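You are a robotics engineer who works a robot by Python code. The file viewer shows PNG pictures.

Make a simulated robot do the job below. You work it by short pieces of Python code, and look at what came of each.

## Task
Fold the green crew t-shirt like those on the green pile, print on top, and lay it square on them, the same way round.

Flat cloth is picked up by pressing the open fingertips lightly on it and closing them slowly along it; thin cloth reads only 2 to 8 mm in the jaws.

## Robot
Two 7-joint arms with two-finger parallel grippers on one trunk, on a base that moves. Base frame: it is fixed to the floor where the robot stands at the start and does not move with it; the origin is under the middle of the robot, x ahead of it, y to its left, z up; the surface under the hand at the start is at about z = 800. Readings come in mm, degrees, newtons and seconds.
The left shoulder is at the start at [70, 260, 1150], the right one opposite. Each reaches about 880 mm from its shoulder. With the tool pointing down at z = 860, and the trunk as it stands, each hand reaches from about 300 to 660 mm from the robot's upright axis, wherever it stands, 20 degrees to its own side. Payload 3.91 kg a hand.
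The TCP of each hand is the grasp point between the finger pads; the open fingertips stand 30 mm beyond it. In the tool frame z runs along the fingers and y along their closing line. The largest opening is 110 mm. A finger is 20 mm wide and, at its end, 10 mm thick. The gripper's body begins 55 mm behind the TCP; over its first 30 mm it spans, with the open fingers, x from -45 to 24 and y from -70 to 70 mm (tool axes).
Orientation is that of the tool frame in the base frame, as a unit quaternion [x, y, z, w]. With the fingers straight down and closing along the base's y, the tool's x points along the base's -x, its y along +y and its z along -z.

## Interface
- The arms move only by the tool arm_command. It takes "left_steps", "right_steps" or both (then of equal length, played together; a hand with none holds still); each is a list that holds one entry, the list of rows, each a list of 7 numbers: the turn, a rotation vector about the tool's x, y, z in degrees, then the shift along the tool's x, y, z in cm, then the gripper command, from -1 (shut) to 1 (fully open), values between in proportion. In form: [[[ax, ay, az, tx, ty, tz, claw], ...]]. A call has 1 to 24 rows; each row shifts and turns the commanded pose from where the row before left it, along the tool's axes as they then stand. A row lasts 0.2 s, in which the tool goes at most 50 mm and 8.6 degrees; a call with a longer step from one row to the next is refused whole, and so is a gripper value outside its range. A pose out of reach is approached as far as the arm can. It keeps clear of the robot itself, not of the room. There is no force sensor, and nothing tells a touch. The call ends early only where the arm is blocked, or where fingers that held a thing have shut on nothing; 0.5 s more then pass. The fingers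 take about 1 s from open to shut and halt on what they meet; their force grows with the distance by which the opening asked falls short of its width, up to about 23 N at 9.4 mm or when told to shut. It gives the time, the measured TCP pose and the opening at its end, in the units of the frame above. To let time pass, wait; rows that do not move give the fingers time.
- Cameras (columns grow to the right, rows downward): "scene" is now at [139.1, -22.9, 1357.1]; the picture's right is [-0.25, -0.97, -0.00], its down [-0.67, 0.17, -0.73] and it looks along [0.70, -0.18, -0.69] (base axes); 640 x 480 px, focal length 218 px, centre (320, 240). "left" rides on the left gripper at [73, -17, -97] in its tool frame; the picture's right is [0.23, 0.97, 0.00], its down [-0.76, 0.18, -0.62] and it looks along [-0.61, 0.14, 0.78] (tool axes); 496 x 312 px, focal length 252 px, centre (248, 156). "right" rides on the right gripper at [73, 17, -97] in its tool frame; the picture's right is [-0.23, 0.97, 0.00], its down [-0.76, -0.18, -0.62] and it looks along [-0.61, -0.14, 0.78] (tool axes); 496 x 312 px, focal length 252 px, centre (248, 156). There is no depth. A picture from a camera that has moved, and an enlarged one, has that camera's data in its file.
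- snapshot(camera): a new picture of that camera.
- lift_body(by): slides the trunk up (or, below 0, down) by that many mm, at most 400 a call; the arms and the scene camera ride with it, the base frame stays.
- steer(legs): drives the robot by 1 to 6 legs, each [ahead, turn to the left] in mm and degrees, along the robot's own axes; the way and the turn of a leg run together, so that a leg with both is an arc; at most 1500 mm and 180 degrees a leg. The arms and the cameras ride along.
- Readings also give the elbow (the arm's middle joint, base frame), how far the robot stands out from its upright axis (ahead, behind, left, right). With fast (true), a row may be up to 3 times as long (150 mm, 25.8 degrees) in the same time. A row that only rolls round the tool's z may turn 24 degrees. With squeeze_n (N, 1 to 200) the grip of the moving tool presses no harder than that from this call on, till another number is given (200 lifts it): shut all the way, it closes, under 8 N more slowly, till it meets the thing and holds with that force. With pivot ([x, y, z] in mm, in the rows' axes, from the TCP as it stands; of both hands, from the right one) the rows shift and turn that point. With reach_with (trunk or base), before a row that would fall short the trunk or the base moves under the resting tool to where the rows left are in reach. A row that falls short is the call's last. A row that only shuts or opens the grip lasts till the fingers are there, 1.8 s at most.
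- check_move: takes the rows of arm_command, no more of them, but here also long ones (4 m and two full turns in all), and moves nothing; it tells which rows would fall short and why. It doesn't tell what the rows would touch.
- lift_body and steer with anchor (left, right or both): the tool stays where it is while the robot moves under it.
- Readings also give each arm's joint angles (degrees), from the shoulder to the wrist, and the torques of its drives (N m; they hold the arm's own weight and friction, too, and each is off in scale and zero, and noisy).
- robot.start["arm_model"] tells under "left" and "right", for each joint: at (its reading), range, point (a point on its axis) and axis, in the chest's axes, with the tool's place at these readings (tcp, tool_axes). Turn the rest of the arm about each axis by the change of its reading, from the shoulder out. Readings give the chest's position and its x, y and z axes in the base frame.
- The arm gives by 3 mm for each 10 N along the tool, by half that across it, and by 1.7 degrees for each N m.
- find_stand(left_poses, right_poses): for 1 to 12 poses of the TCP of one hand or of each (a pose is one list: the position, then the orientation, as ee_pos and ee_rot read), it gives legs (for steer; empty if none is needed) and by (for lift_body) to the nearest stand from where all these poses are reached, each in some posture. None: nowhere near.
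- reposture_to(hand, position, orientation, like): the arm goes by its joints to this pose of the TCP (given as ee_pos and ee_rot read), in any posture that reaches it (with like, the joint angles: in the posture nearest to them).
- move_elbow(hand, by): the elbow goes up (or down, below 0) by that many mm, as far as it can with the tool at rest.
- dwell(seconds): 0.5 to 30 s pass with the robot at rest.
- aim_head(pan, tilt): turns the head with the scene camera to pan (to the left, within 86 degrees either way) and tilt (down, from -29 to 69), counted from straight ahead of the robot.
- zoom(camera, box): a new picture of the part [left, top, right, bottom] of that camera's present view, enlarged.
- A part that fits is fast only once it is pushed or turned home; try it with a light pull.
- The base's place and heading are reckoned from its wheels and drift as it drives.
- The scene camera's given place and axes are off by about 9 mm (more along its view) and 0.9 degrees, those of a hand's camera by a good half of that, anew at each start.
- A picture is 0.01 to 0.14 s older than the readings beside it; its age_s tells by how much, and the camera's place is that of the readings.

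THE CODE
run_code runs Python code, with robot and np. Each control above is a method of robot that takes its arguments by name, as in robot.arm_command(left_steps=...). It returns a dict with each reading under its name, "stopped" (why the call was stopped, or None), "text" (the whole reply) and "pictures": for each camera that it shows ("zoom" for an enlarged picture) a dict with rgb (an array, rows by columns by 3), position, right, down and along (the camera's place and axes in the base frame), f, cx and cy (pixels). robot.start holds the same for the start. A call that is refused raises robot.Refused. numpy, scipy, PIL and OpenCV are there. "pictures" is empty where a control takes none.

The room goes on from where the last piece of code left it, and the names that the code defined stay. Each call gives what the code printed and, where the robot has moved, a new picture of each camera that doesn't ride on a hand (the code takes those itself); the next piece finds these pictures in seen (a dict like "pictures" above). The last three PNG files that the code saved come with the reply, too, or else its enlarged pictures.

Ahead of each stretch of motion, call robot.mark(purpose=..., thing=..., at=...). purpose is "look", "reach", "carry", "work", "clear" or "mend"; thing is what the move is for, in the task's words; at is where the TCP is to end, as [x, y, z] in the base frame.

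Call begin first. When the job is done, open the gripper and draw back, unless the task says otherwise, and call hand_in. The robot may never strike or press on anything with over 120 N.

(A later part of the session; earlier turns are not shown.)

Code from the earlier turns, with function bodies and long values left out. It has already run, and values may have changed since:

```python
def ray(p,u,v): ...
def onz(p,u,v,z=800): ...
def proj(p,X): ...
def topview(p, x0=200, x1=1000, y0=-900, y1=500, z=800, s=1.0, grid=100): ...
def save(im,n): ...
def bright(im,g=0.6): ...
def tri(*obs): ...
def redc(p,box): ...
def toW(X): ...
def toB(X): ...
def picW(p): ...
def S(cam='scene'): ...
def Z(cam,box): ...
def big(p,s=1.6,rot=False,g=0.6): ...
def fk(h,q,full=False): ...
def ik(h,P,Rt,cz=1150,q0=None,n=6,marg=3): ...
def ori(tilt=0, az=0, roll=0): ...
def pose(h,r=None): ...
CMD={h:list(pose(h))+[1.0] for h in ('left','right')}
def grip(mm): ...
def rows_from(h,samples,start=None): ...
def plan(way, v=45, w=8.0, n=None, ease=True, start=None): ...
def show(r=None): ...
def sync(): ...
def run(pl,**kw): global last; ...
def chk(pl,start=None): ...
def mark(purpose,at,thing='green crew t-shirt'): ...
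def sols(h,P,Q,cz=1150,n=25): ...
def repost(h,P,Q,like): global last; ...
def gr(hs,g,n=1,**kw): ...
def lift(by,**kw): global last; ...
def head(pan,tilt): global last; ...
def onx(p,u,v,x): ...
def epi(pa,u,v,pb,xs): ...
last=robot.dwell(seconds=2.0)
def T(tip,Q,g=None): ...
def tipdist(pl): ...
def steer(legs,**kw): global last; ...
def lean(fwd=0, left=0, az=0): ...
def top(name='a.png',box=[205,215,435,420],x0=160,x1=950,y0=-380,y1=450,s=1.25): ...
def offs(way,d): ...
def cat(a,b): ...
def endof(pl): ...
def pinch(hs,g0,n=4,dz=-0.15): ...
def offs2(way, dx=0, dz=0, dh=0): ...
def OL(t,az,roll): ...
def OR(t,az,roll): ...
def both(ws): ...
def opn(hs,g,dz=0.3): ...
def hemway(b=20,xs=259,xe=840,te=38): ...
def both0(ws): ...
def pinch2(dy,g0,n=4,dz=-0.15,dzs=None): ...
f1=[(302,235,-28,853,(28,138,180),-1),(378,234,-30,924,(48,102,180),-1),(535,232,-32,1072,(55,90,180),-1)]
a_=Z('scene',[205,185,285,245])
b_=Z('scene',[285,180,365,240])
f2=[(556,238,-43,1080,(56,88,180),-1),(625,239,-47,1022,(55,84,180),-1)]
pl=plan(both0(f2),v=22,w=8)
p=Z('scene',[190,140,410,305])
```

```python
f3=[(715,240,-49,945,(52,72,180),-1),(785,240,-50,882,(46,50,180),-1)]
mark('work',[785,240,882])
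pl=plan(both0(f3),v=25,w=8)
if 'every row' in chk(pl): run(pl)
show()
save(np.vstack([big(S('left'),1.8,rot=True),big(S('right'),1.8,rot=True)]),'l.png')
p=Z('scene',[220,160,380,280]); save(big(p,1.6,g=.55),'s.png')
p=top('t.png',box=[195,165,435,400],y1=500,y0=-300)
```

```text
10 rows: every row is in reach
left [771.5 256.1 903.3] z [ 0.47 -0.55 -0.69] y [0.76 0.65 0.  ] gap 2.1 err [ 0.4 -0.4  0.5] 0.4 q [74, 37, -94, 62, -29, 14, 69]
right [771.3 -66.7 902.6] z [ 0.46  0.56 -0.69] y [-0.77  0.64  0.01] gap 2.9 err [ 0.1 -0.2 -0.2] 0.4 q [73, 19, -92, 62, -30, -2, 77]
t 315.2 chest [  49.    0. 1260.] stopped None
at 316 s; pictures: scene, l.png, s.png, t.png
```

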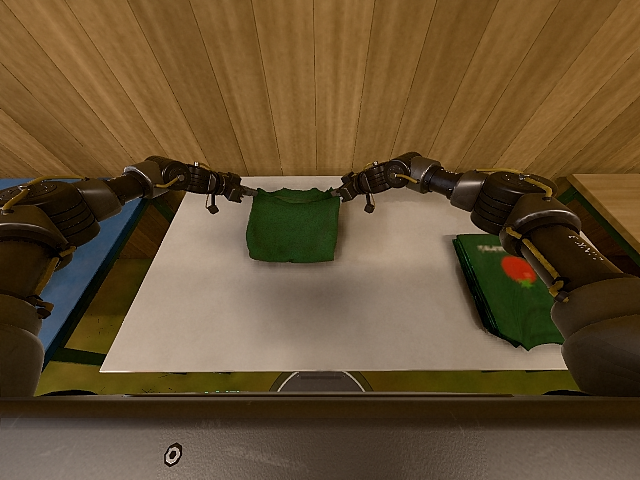

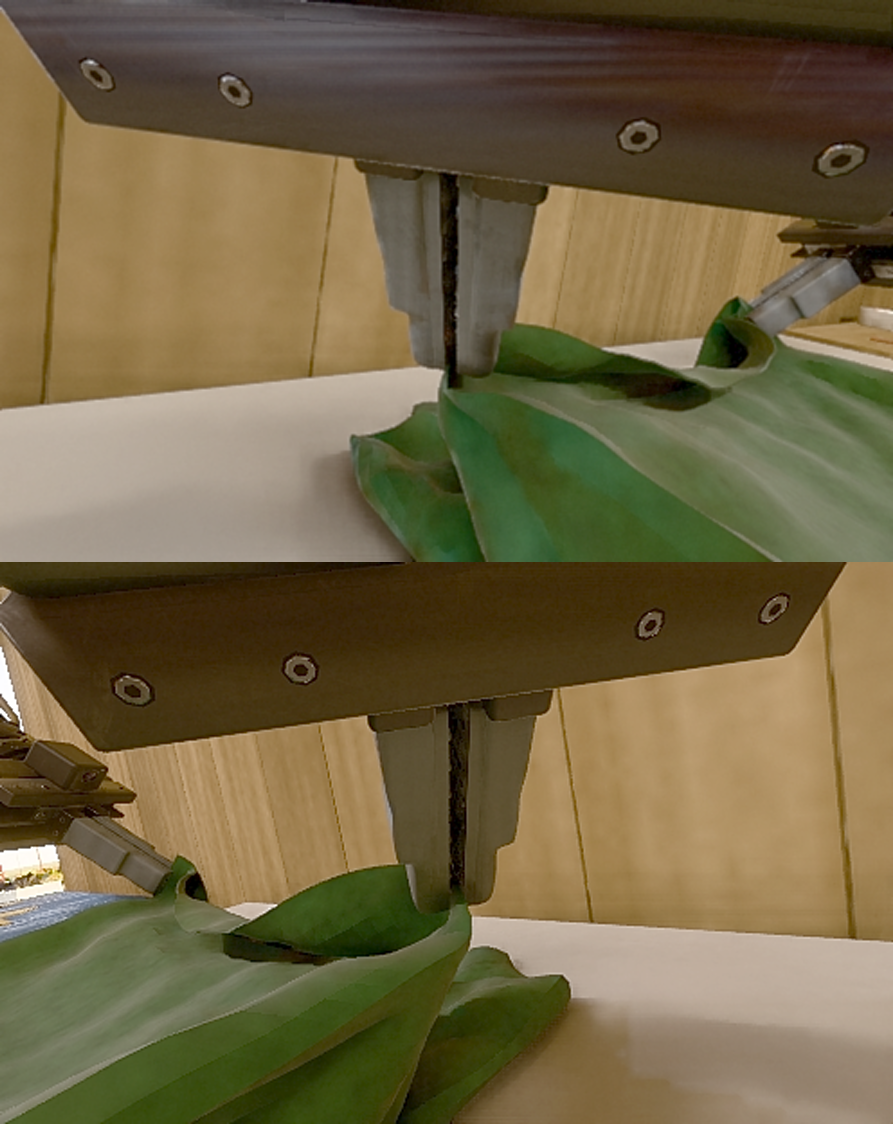

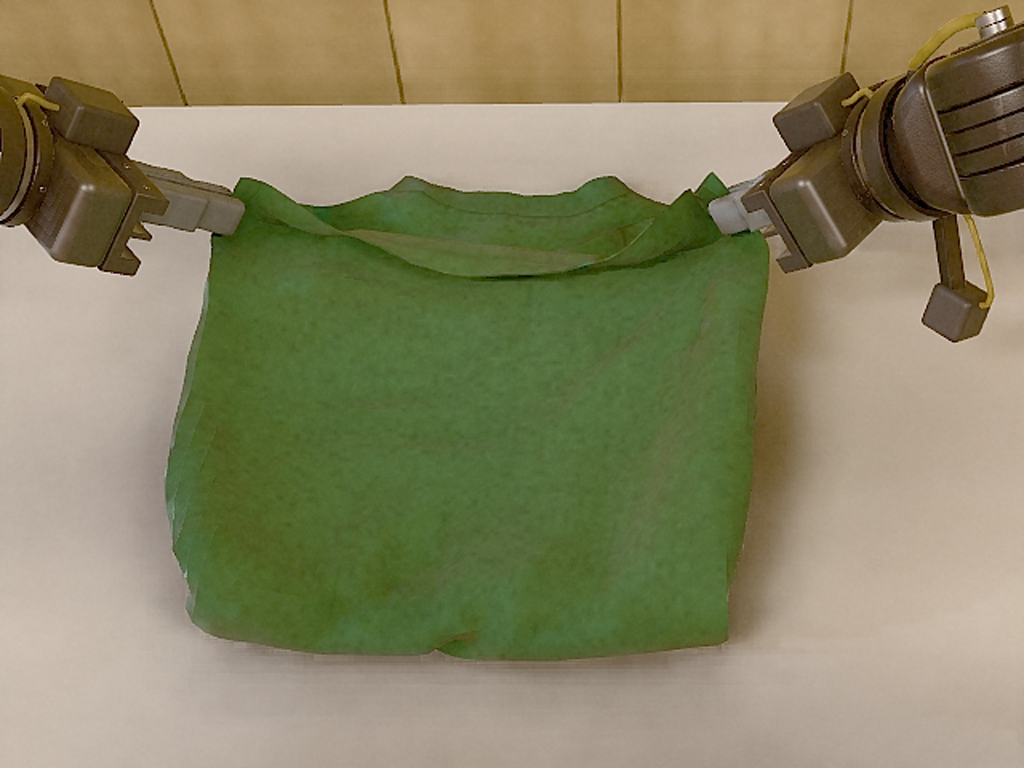

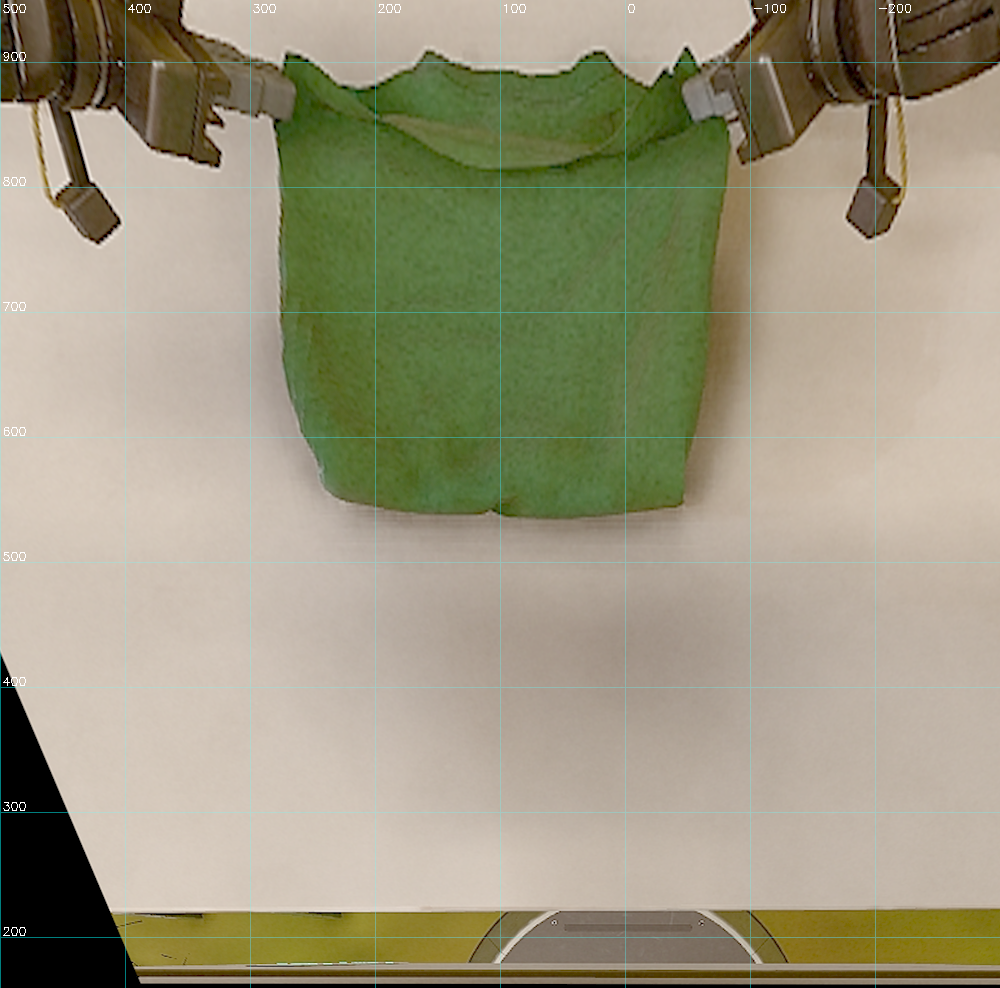

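```python
f4=[(818,237,-46,852,(42,30,180),-1),(840,235,-43,826,(40,14,180),-1)]
mark('work',[840,235,826])
pl=plan(both0(f4),v=20,w=7)
if 'every row' in chk(pl): run(pl)
show()
save(np.vstack([big(S('left'),1.8,rot=True),big(S('right'),1.8,rot=True)]),'l.png')
p=Z('scene',[220,160,380,280]); save(big(p,1.6,g=.55),'s.png')
p=top('t.png',box=[195,165,435,400],y1=500,y0=-300)
```

```text
7 rows: every row is in reach
left [820.5 239.9 848.8] z [ 0.63 -0.15 -0.76] y [ 0.24  0.97 -0.  ] gap 2.1 err [-0.8  0.3 -0.2] 0.4 q [68, 23, -88, 51, -31, -16, 92]
right [821.5 -48.  849.1] z [ 0.62  0.16 -0.77] y [-0.25  0.97  0.01] gap 2.9 err [ 0.2 -0.3  0.1] 0.5 q [69, -1, -88, 33, -32, -21, 96]
t 318.2 chest [  49.    0. 1259.] stopped None
at 319 s; pictures: scene, l.png, s.png, t.png
```

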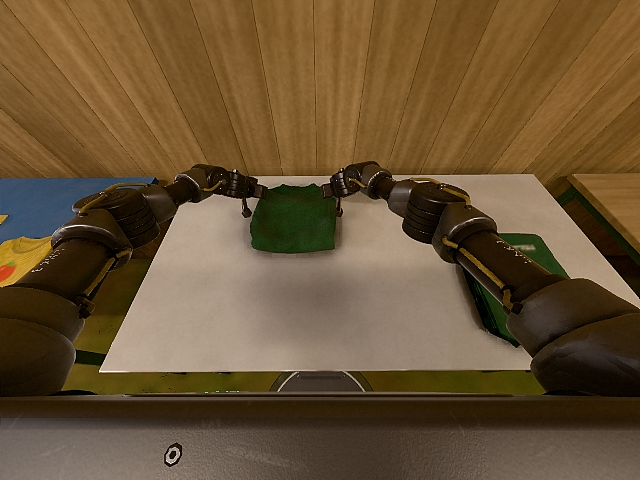

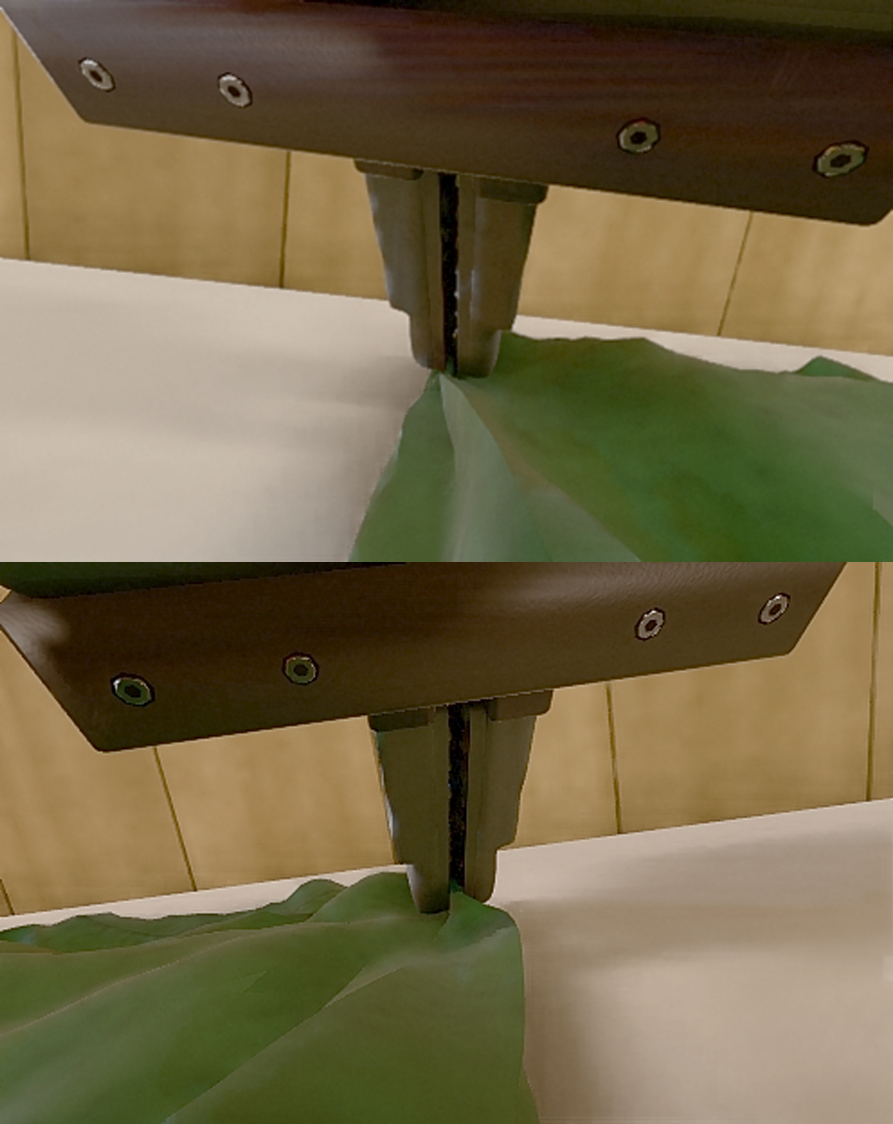

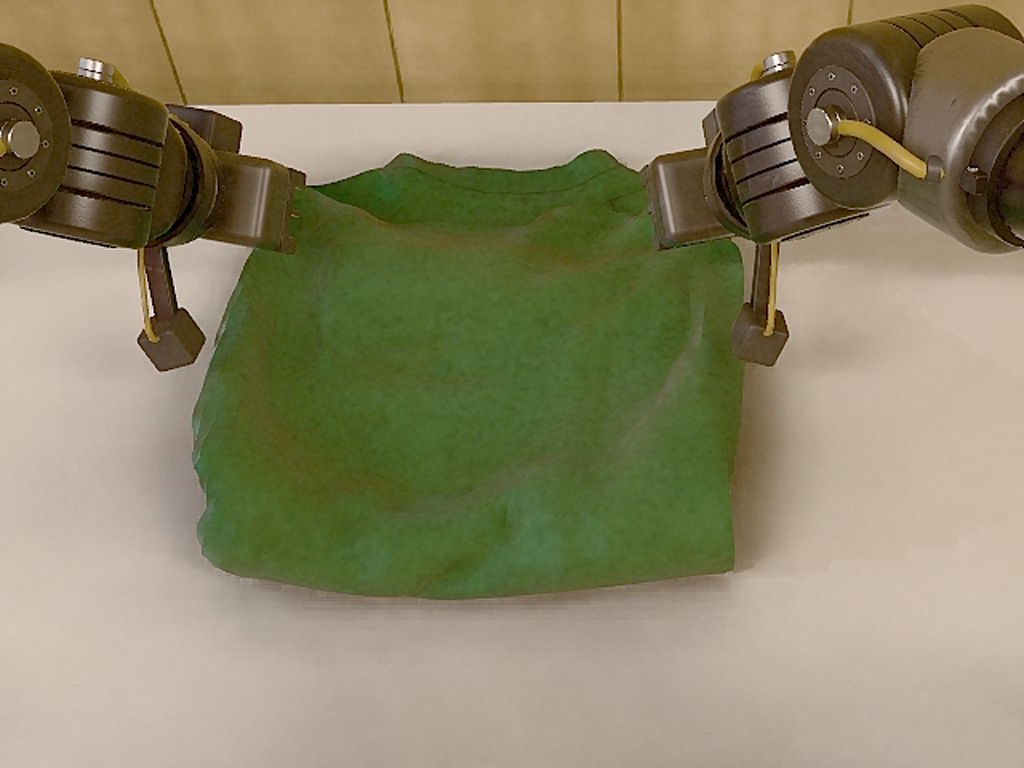

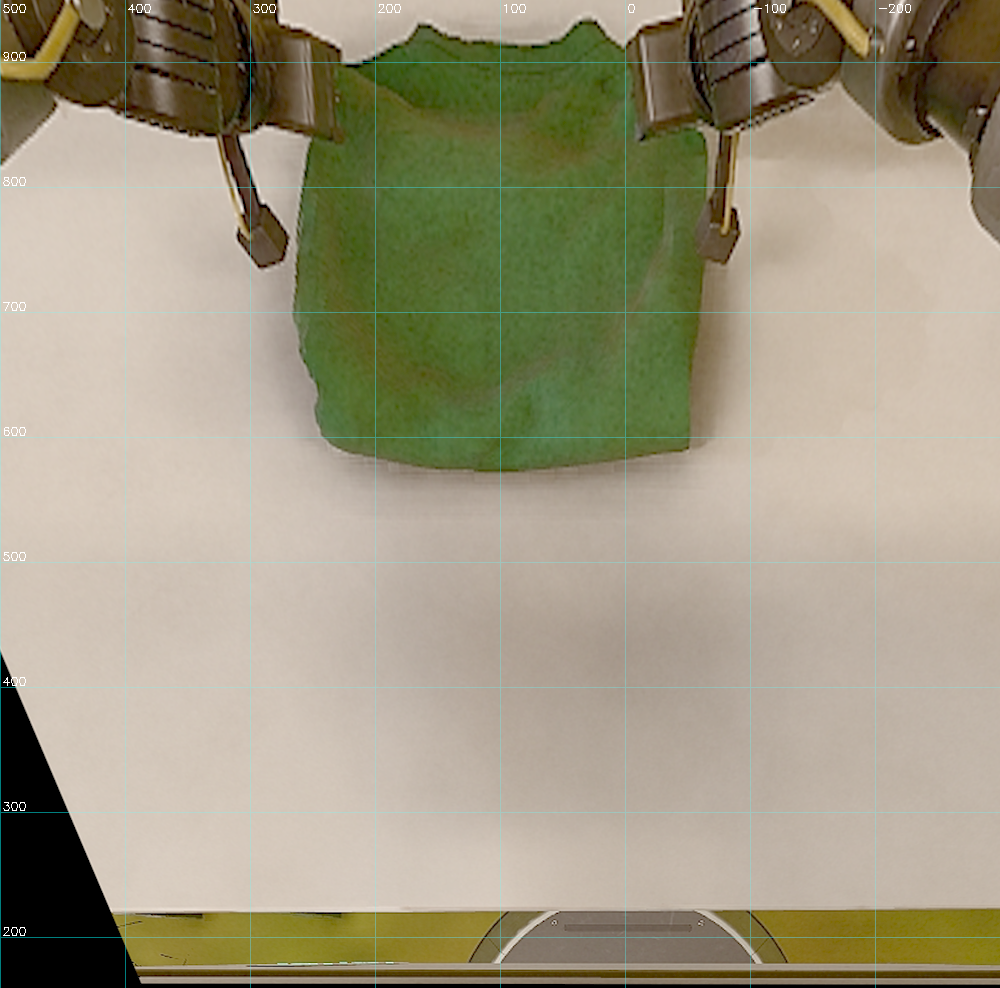

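```python
up=[(826,236,-44,920,(45,40,180),-1),(772,238,-46,1015,(52,60,180),-1),(700,239,-47,1082,(55,72,180),-1)]
dn=[(788,238,-46,1020,(54,55,180),-1),(846,236,-44,925,(48,34,180),-1),(866,234,-42,828,(42,14,180),-1)]
w_=both0(up+dn+[(866,232,-40,809,(40,14,180),-1)])
chk(plan(w_))
for dz in (-40,-80):
    print(dz);chk(plan(offs2(w_,0,dz,0)))
```

```text
18 rows: right hand would fall short: row 18 (row 18: the arm is stretched; short by 19.0 mm and 2.0 degrees; the last pose is in reach with the trunk moved by -50.0 mm; with reach_with the robot looks for a place from which the rows are in reach)
-40
18 rows: every row is in reach
-80
19 rows: every row is in reach
at 322 s; pictures: scene
```

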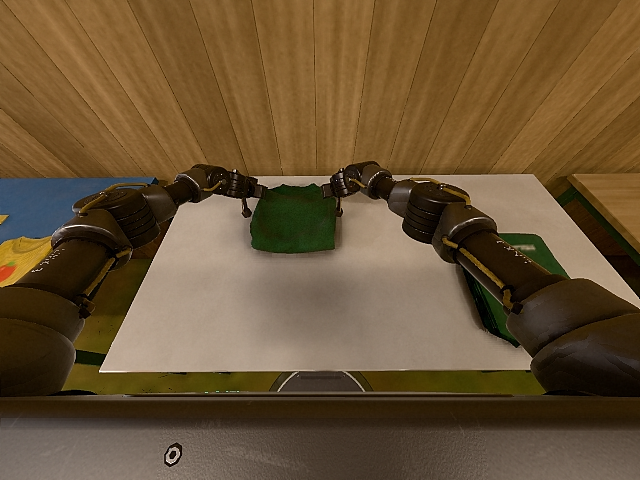

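```python
mark('mend',[700,239,1082])
p0=top('t0.png',box=[195,165,435,400],y1=500,y0=-300)
lift(-80,anchor='both')
for h in CMD: CMD[h][2]=-1.0
pl=plan(both0(up),v=32,w=8)
if 'every row' in chk(pl): run(pl)
show()
save(np.vstack([big(S('left'),1.8),big(S('right'),1.8)]),'l.png')
p=Z('scene',[190,100,410,265]); save(big(p,1.6,g=.55),'s.png')
```

```text
left [821.4 239.9 850.4] z [ 0.63 -0.16 -0.76] y [ 0.24  0.97 -0.  ] gap 2.1 err [0. 0. 0.] 0.0 q [76, 28, -87, 61, -40, -19, 99]
right [821.4 -48.  849. ] z [ 0.62  0.16 -0.77] y [-0.25  0.97  0.  ] gap 2.9 err [0. 0. 0.] 0.0 q [76, 4, -86, 47, -43, -27, 103]
t 323.8 chest [  49.    0. 1180.] stopped None
11 rows: every row is in reach
left [ 693.1  261.7 1098.7] z [ 0.25 -0.78 -0.58] y [ 0.95  0.31 -0.  ] gap 2.1 err [ 0.7 -0.7 -0.5] 0.3 q [96, 50, -84, 81, -54, 34, 65]
right [ 692.   -70.3 1098.5] z [ 0.26  0.78 -0.57] y [-0.95  0.31 -0.  ] gap 2.7 err [-0.4  0.1 -0.7] 0.3 q [91, 32, -76, 88, -51, 13, 80]
t 326.6 chest [  49.   -0. 1181.] stopped None
at 327 s; pictures: scene, t0.png, l.png, s.png
```

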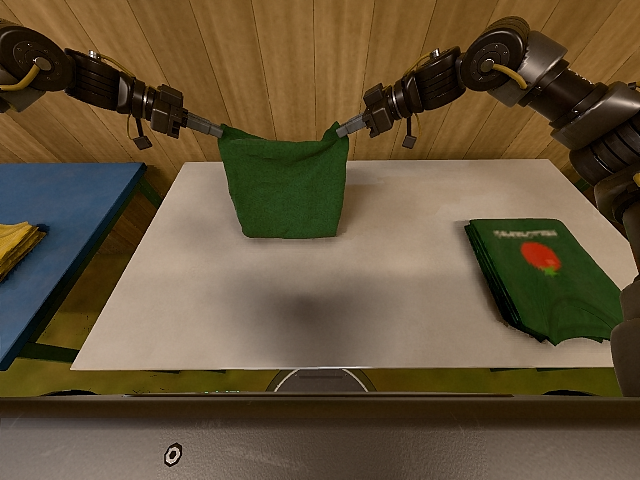

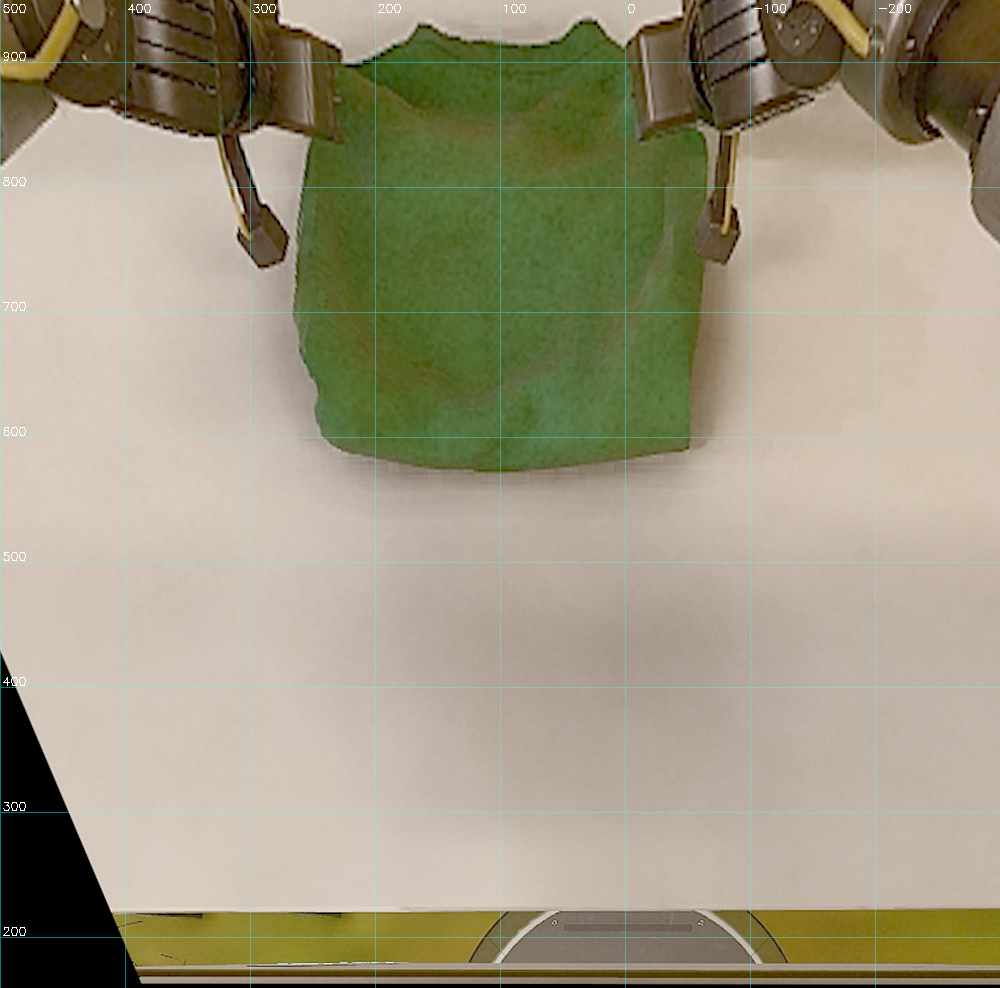

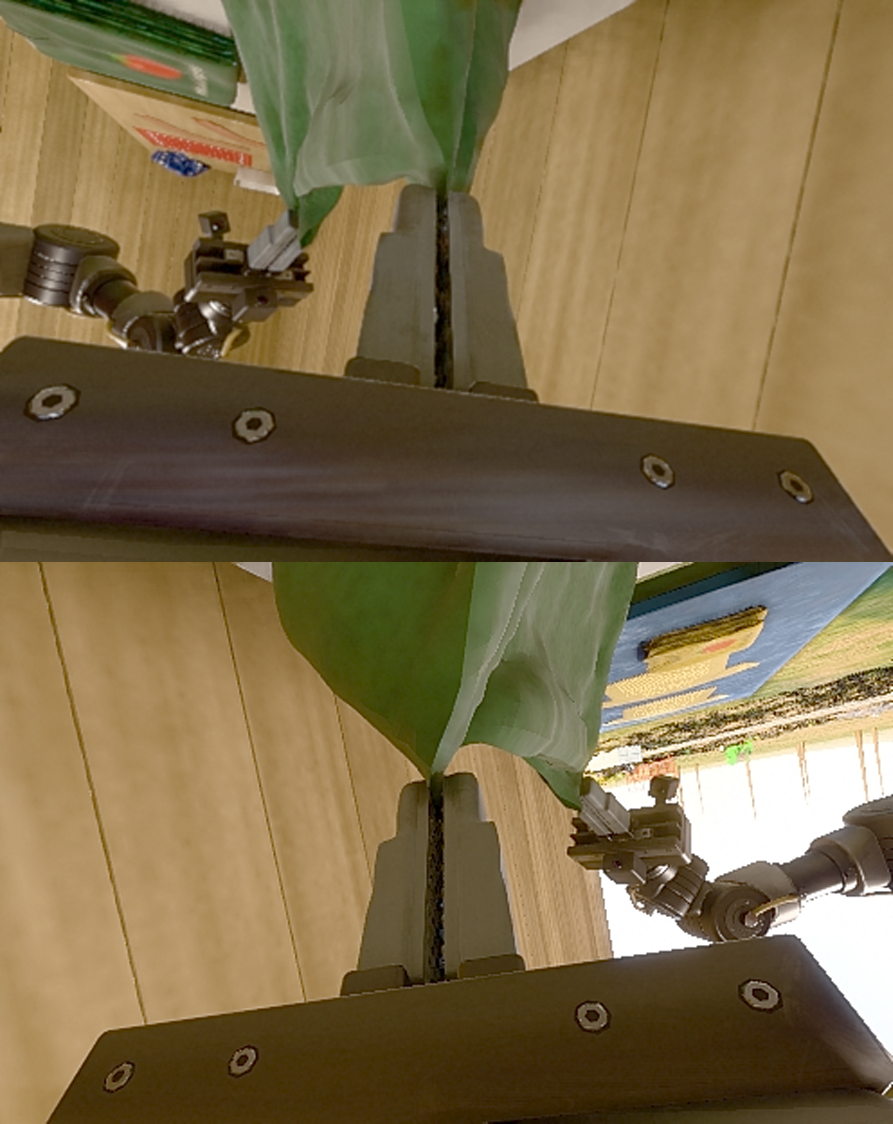

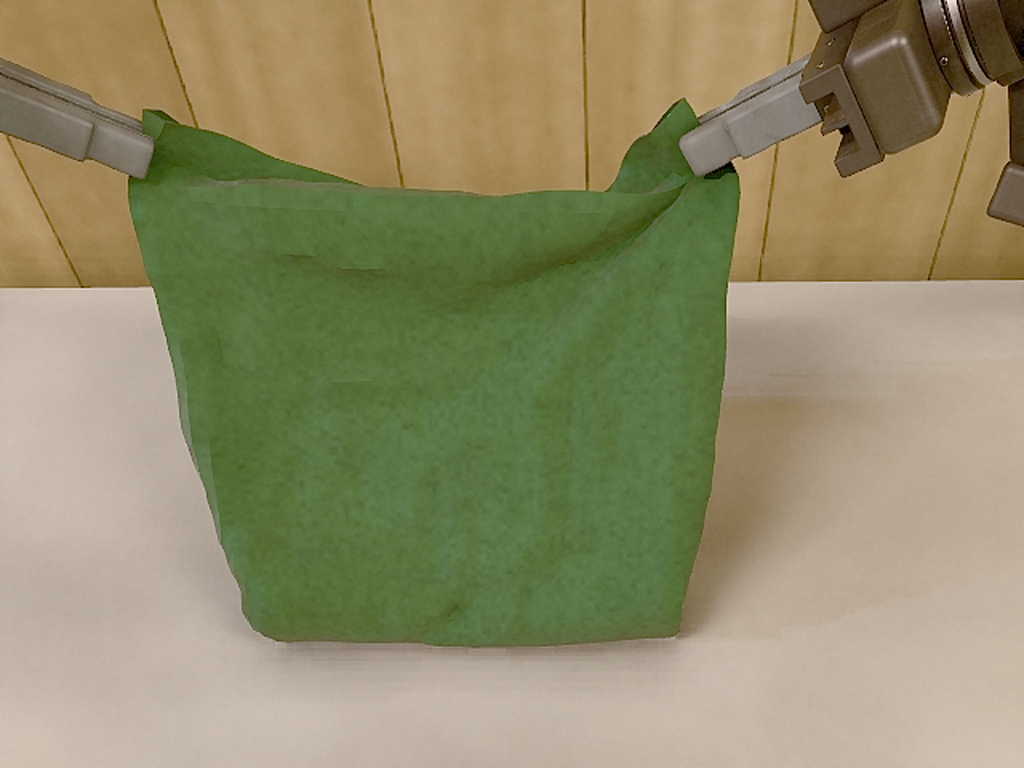

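```python
p=S('scene');print(onz(p,250,237,806).round(),onz(p,290,239,806).round(),onz(p,335,237,806).round())
mark('work',[846,236,925])
pl=plan(both0(dn[:2]),v=28,w=8)
if 'every row' in chk(pl): run(pl)
show()
save(np.vstack([big(S('left'),1.8,rot=True),big(S('right'),1.8,rot=True)]),'l.png')
p=Z('scene',[210,130,390,265]); save(big(p,1.6,g=.55),'s.png')
p=top('t.png',box=[185,140,435,380],y1=500,y0=-300,x1=1020)
```

```text
[584. 223. 806.] [576.  95. 806.] [584. -48. 806.]
9 rows: every row is in reach
left [827.7 248.  943.9] z [ 0.62 -0.41 -0.67] y [0.56 0.83 0.  ] gap 2.1 err [ 0.2 -0.5 -1.2] 0.3 q [82, 34, -85, 64, -39, -1, 82]
right [827.3 -57.  943.9] z [ 0.62  0.42 -0.66] y [-0.56  0.83 -0.  ] gap 2.7 err [-0.2 -0.5 -1.2] 0.3 q [81, 15, -82, 60, -41, -15, 89]
t 333.2 chest [  49.   -0. 1180.] stopped None
at 334 s; pictures: scene, l.png, s.png, t.png
```

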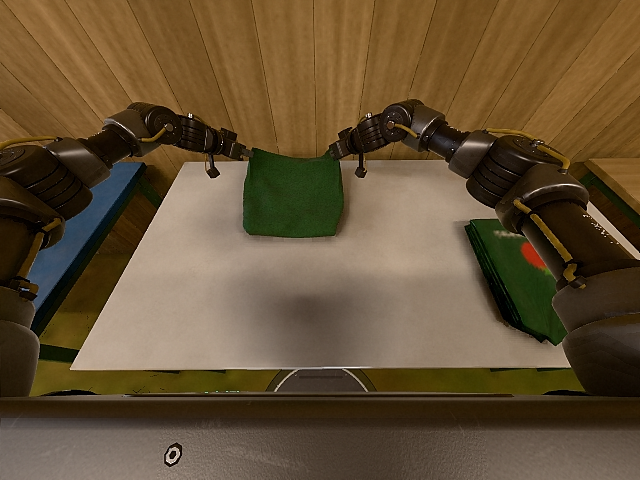

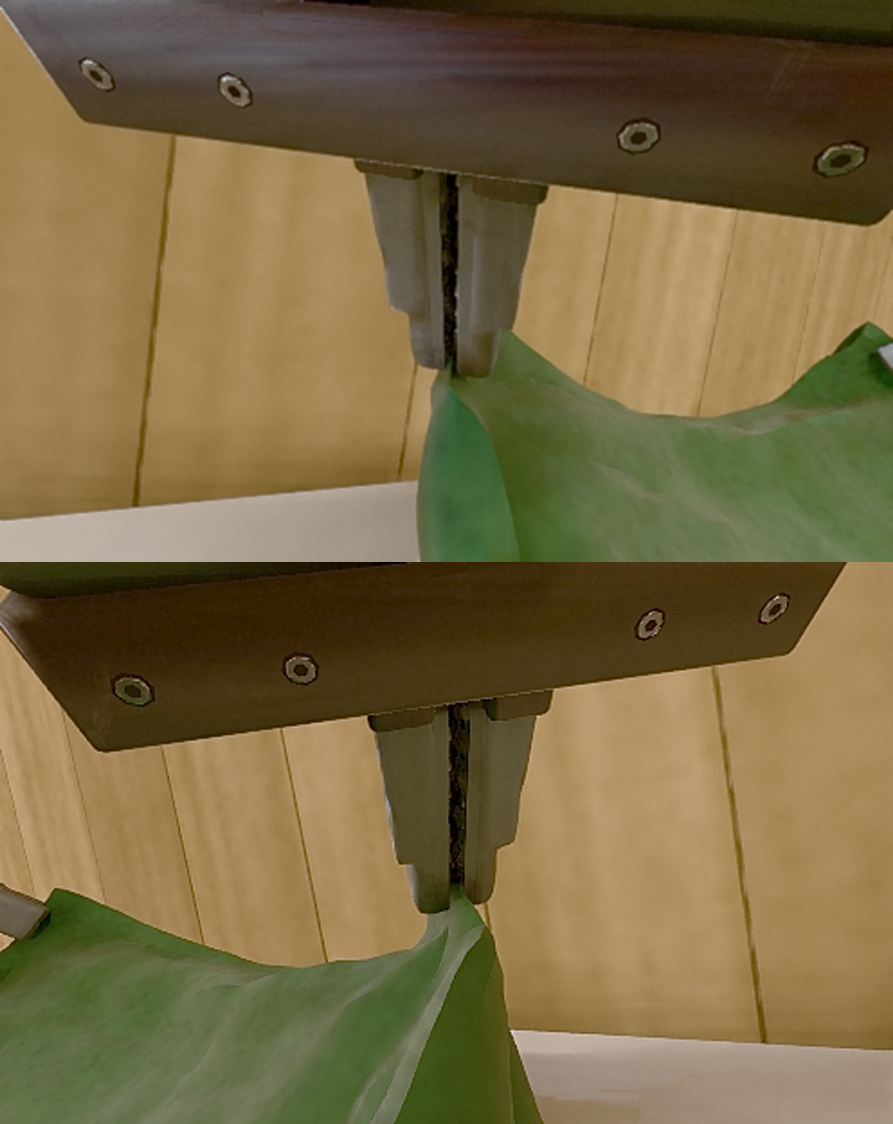

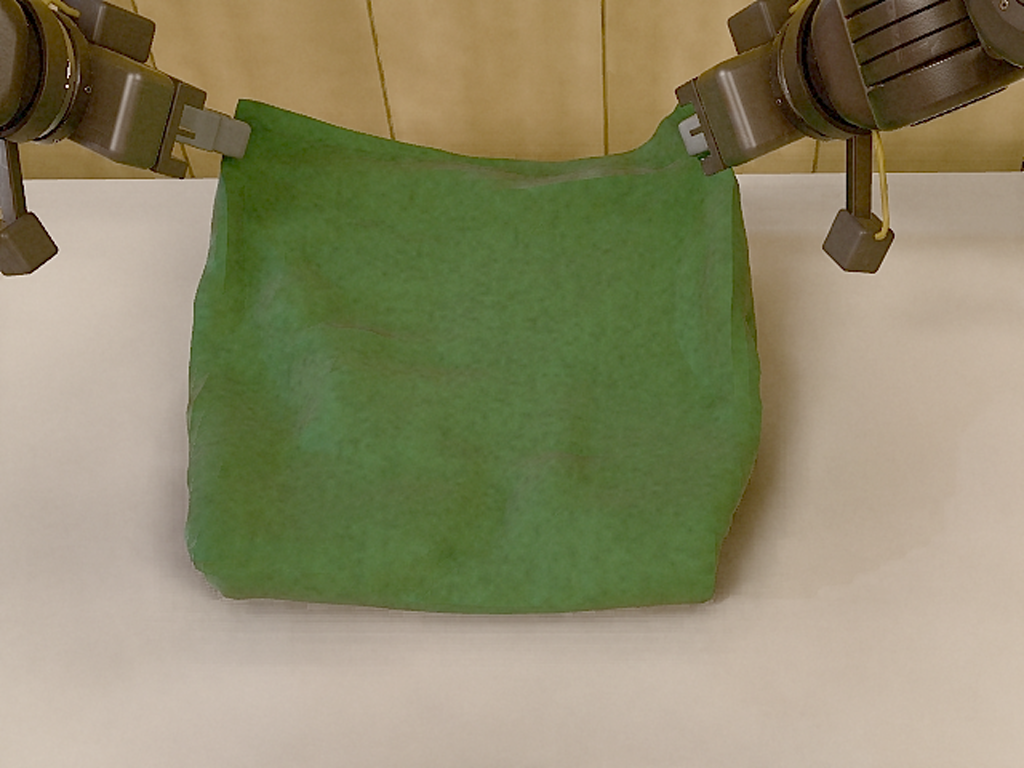

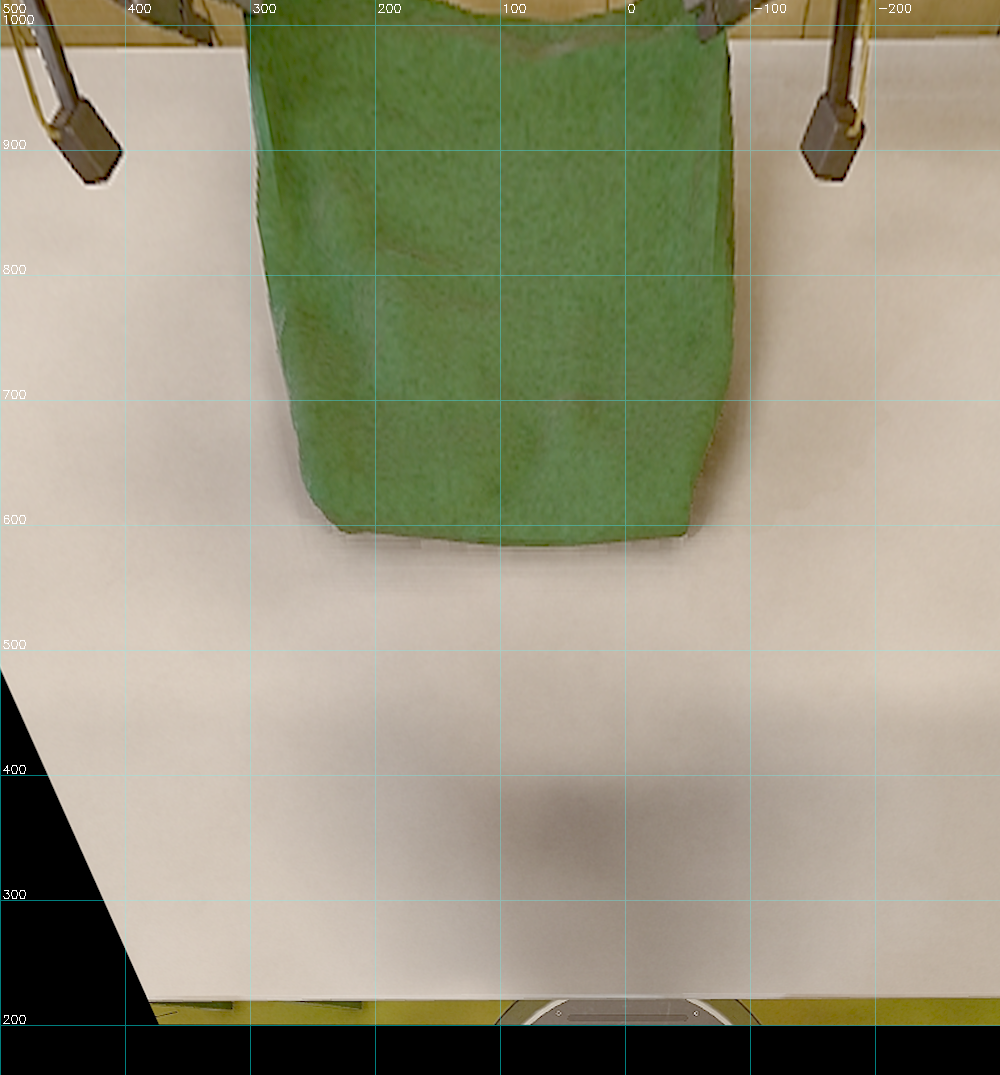

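```python
mark('work',[866,233,826])
pl=plan(both0([(860,231,-39,872,(45,22,180),-1),(866,233,-41,826,(42,14,180),-1)]),v=22,w=7)
if 'every row' in chk(pl): run(pl)
show()
save(np.vstack([big(S('left'),1.8,rot=True),big(S('right'),1.8,rot=True)]),'l.png')
p=Z('scene',[210,130,390,265]); save(big(p,1.6,g=.55),'s.png')
p=top('t.png',box=[200,140,400,290],y1=400,y0=-200,x1=1020,x0=500,s=1.7)
```

```text
6 rows: every row is in reach
left [846.6 237.8 847. ] z [ 0.65 -0.16 -0.75] y [0.24 0.97 0.  ] gap 2.1 err [ 0.1 -0.1 -1.3] 0.3 q [75, 24, -85, 52, -38, -16, 92]
right [846.3 -46.3 847.8] z [ 0.65  0.16 -0.74] y [-0.24  0.97 -0.  ] gap 2.9 err [-0.3 -0.5 -0.5] 0.3 q [75, 0, -84, 36, -38, -24, 96]
t 336.0 chest [  49.    0. 1181.] stopped None
at 336 s; pictures: scene, l.png, s.png, t.png
```

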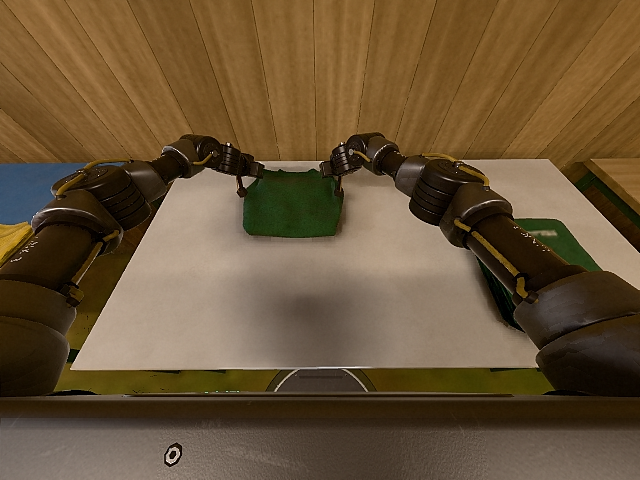

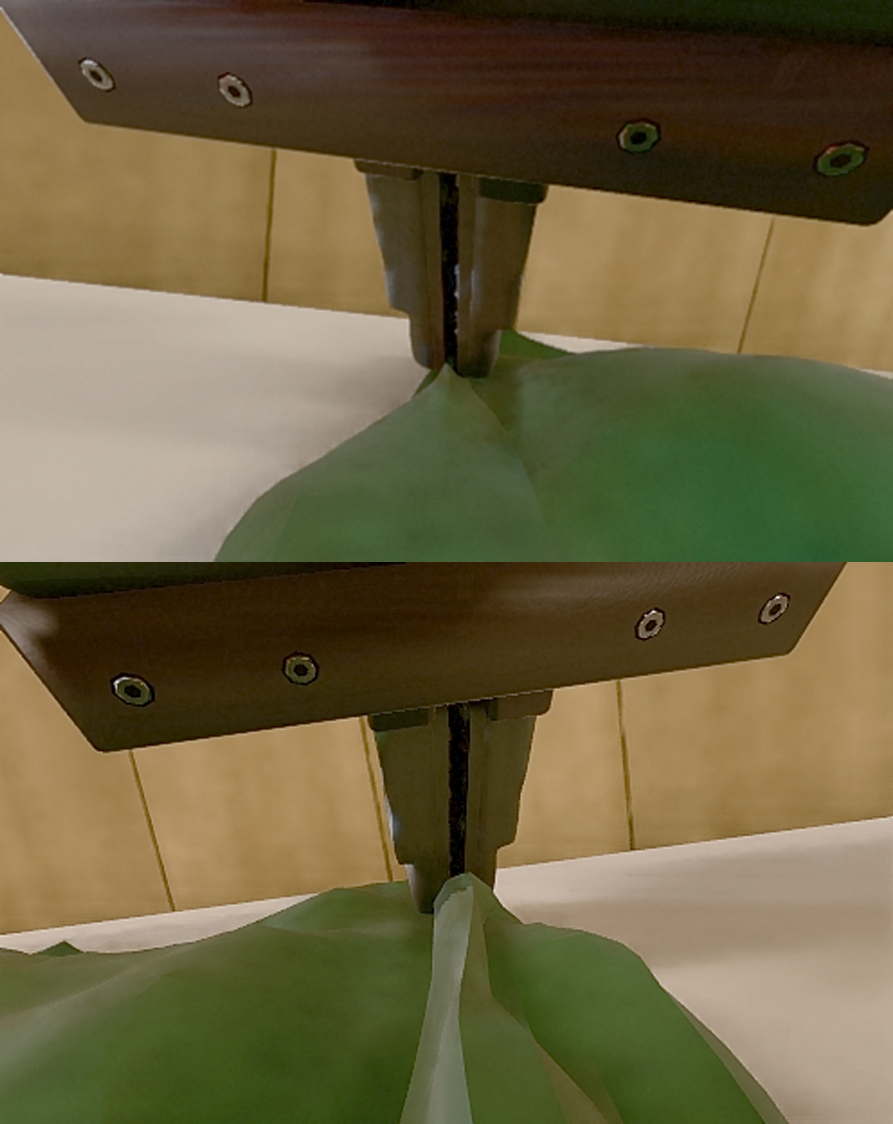

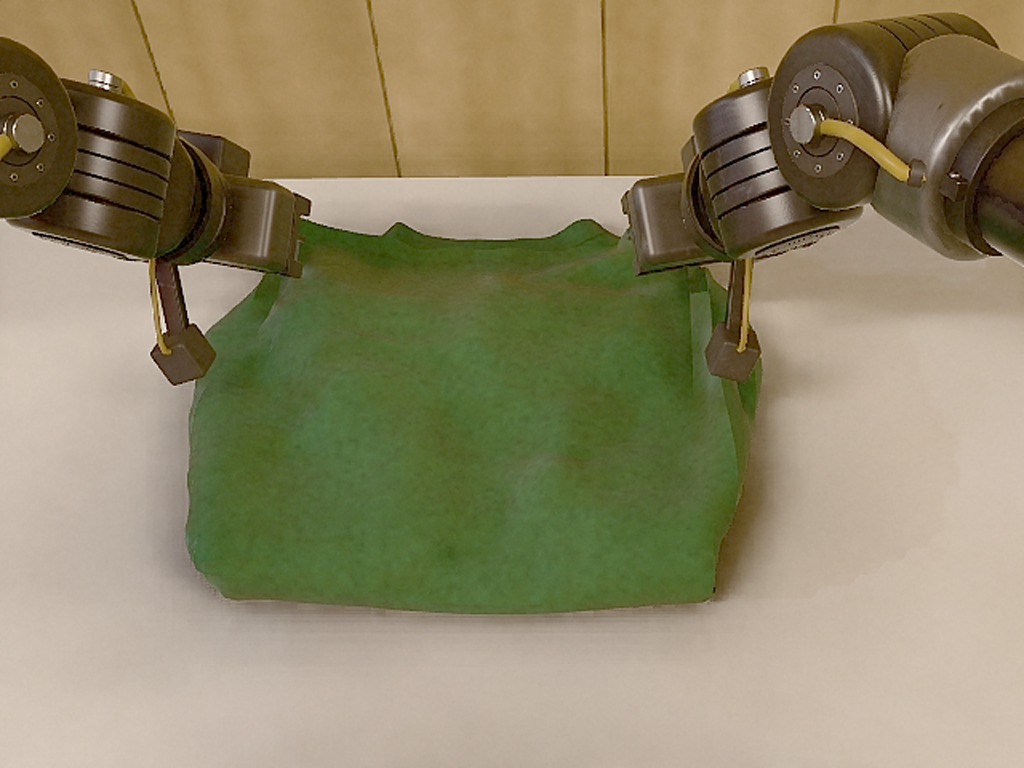

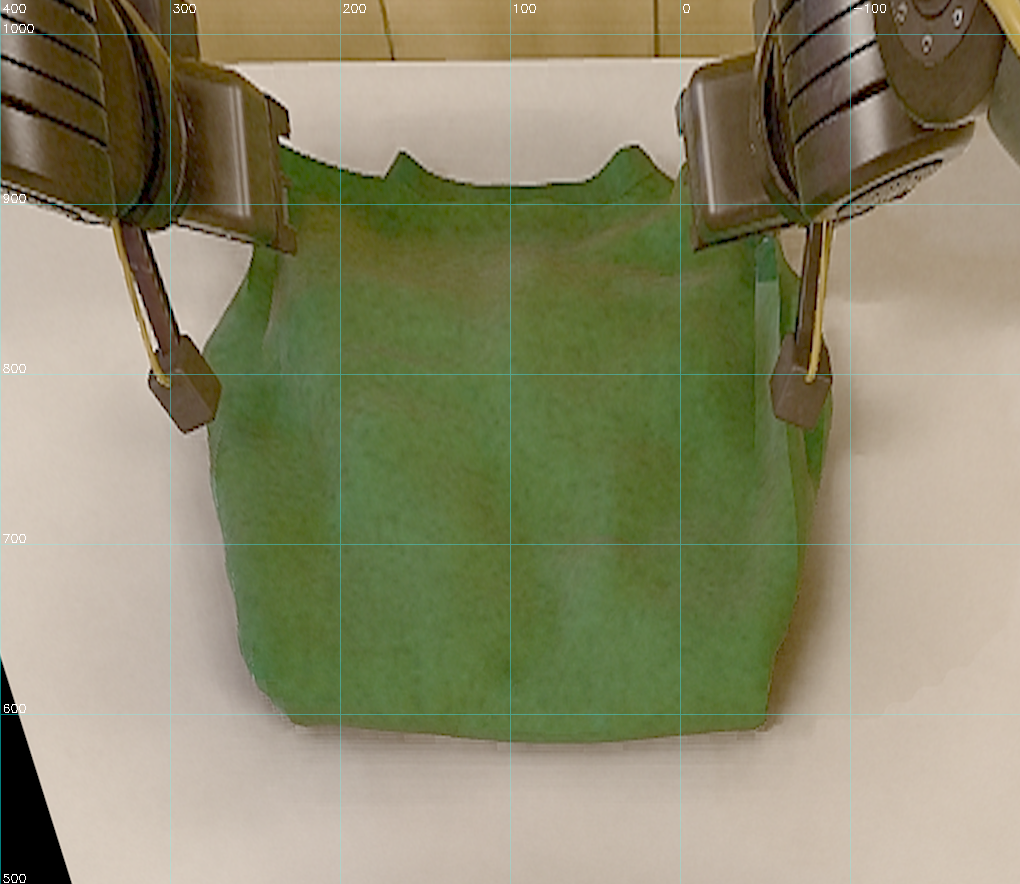

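```python
b1=[(828,235,-43,922,(45,40,180),-1),(765,237,-44,1018,(52,62,180),-1),(655,238,-44,1088,(55,82,180),-1)]
b2=[(455,239,-43,1000,(52,95,180),-1),(375,240,-42,918,(45,108,180),-1),(315,241,-41,858,(28,138,180),-1),(268,242,-40,814,(15,175,180),-1)]
b3=[(262,255,-55,870,(12,140,180),grip(40)),(258,200,12,850,(10,90,180),grip(44)),(258,200,12,803,(10,90,180),grip(44)),(330,198,12,890,(15,80,190),-1),(440,196,10,1030,(20,70,200),-1),(510,195,8,1075,(22,60,210),-1)]
b4=[(690,192,5,1082,(28,35,235),-1),(800,190,3,990,(35,20,250),-1),(855,190,3,835,(35,15,255),-1)]
chk(plan(both0(b1)))
mid=[(560,238,-44,1080,(55,90,180),-1)]
for dx,dz in ((0,0),(0,100),(-100,0),(-130,0)):
    print(dx,dz);chk(plan(offs2(both0(mid+b2+b3),dx,dz,0)))
for dz in (0,-60):
    print('far',dz);chk(plan(offs2(both0(b1+[(640,195,8,1080,(22,60,210),-1)]+b4),0,dz,0)))
```

```text
10 rows: every row is in reach
0 0
46 rows: left hand would fall short: row 13, 14, 15, 16, 17, 18, 19, 20, 21, 22, 23 (row 13: joint 3, 4 at its end (1 is at the shoulder); short by 14.0 mm and 8.0 degrees; another posture of the arm reaches the last pose; with reach_with the robot looks for a place from which the rows are in reach)
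right hand would fall short: row 16, 17, 18, 19 (row 16: joint 4 at its end (1 is at the shoulder); short by 16.0 mm and 10.0 degrees; another posture of the arm reaches the last pose; with reach_with the robot looks for a place from which the rows are in reach)
0 100
46 rows: left hand would fall short: row 16, 17, 18, 19, 21, 22, 23, 24 (row 16: joint 3, 4 at its end (1 is at the shoulder); short by 17.0 mm and 13.0 degrees; another posture of the arm reaches the last pose; with reach_with the robot looks for a place from which the rows are in reach)
-100 0
46 rows: left hand would fall short: row 18, 19 (row 18: joint 3, 4 at its end (1 is at the shoulder); short by 24.0 mm and 15.0 degrees; another posture of the arm reaches the last pose; with reach_with the robot looks for a place from which the rows are in reach)
-130 0
46 rows: every row is in reach
far 0
24 rows: every row is in reach
far -60
24 rows: every row is in reach
at 336 s; pictures: scene
```

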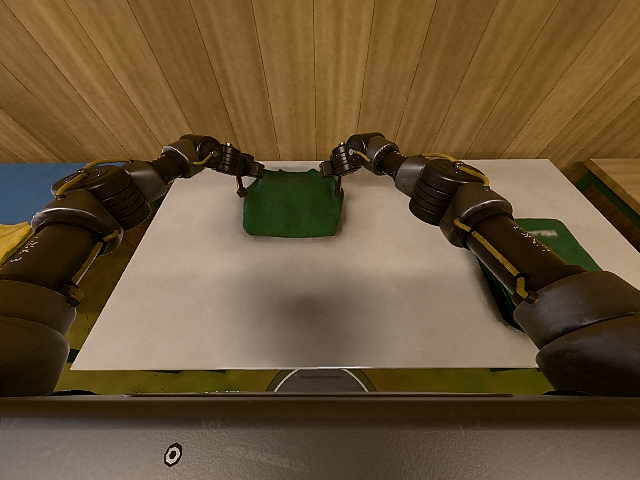

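```python
mark('mend',[515,238,1088])
pl=plan(both0(b1),v=36,w=8)
run(pl)
steer([[-140,0]])
for h in CMD: CMD[h][2]=-1.0
print(last['robot x, y, heading'])
p=Z('scene',[200,100,420,265]); save(big(p,1.6,g=.55),'s.png')
save(np.vstack([big(S('left'),1.8),big(S('right'),1.8)]),'l.png')
```

```text
left [ 512.3  262.8 1105.1] z [ 0.12 -0.81 -0.57] y [ 0.99  0.15 -0.  ] gap 2.1 err [0. 0. 0.] 0.0 q [98, 52, -84, 84, -58, 41, 59]
right [ 512.4  -67.  1105. ] z [ 0.12  0.81 -0.57] y [-0.99  0.14 -0.  ] gap 2.7 err [0. 0. 0.] 0.0 q [91, 34, -74, 91, -54, 20, 76]
t 340.4 chest [ -90.    0. 1179.] stopped None
[93.4, 20.7, -15.2]
at 341 s; pictures: scene, s.png, l.png
```

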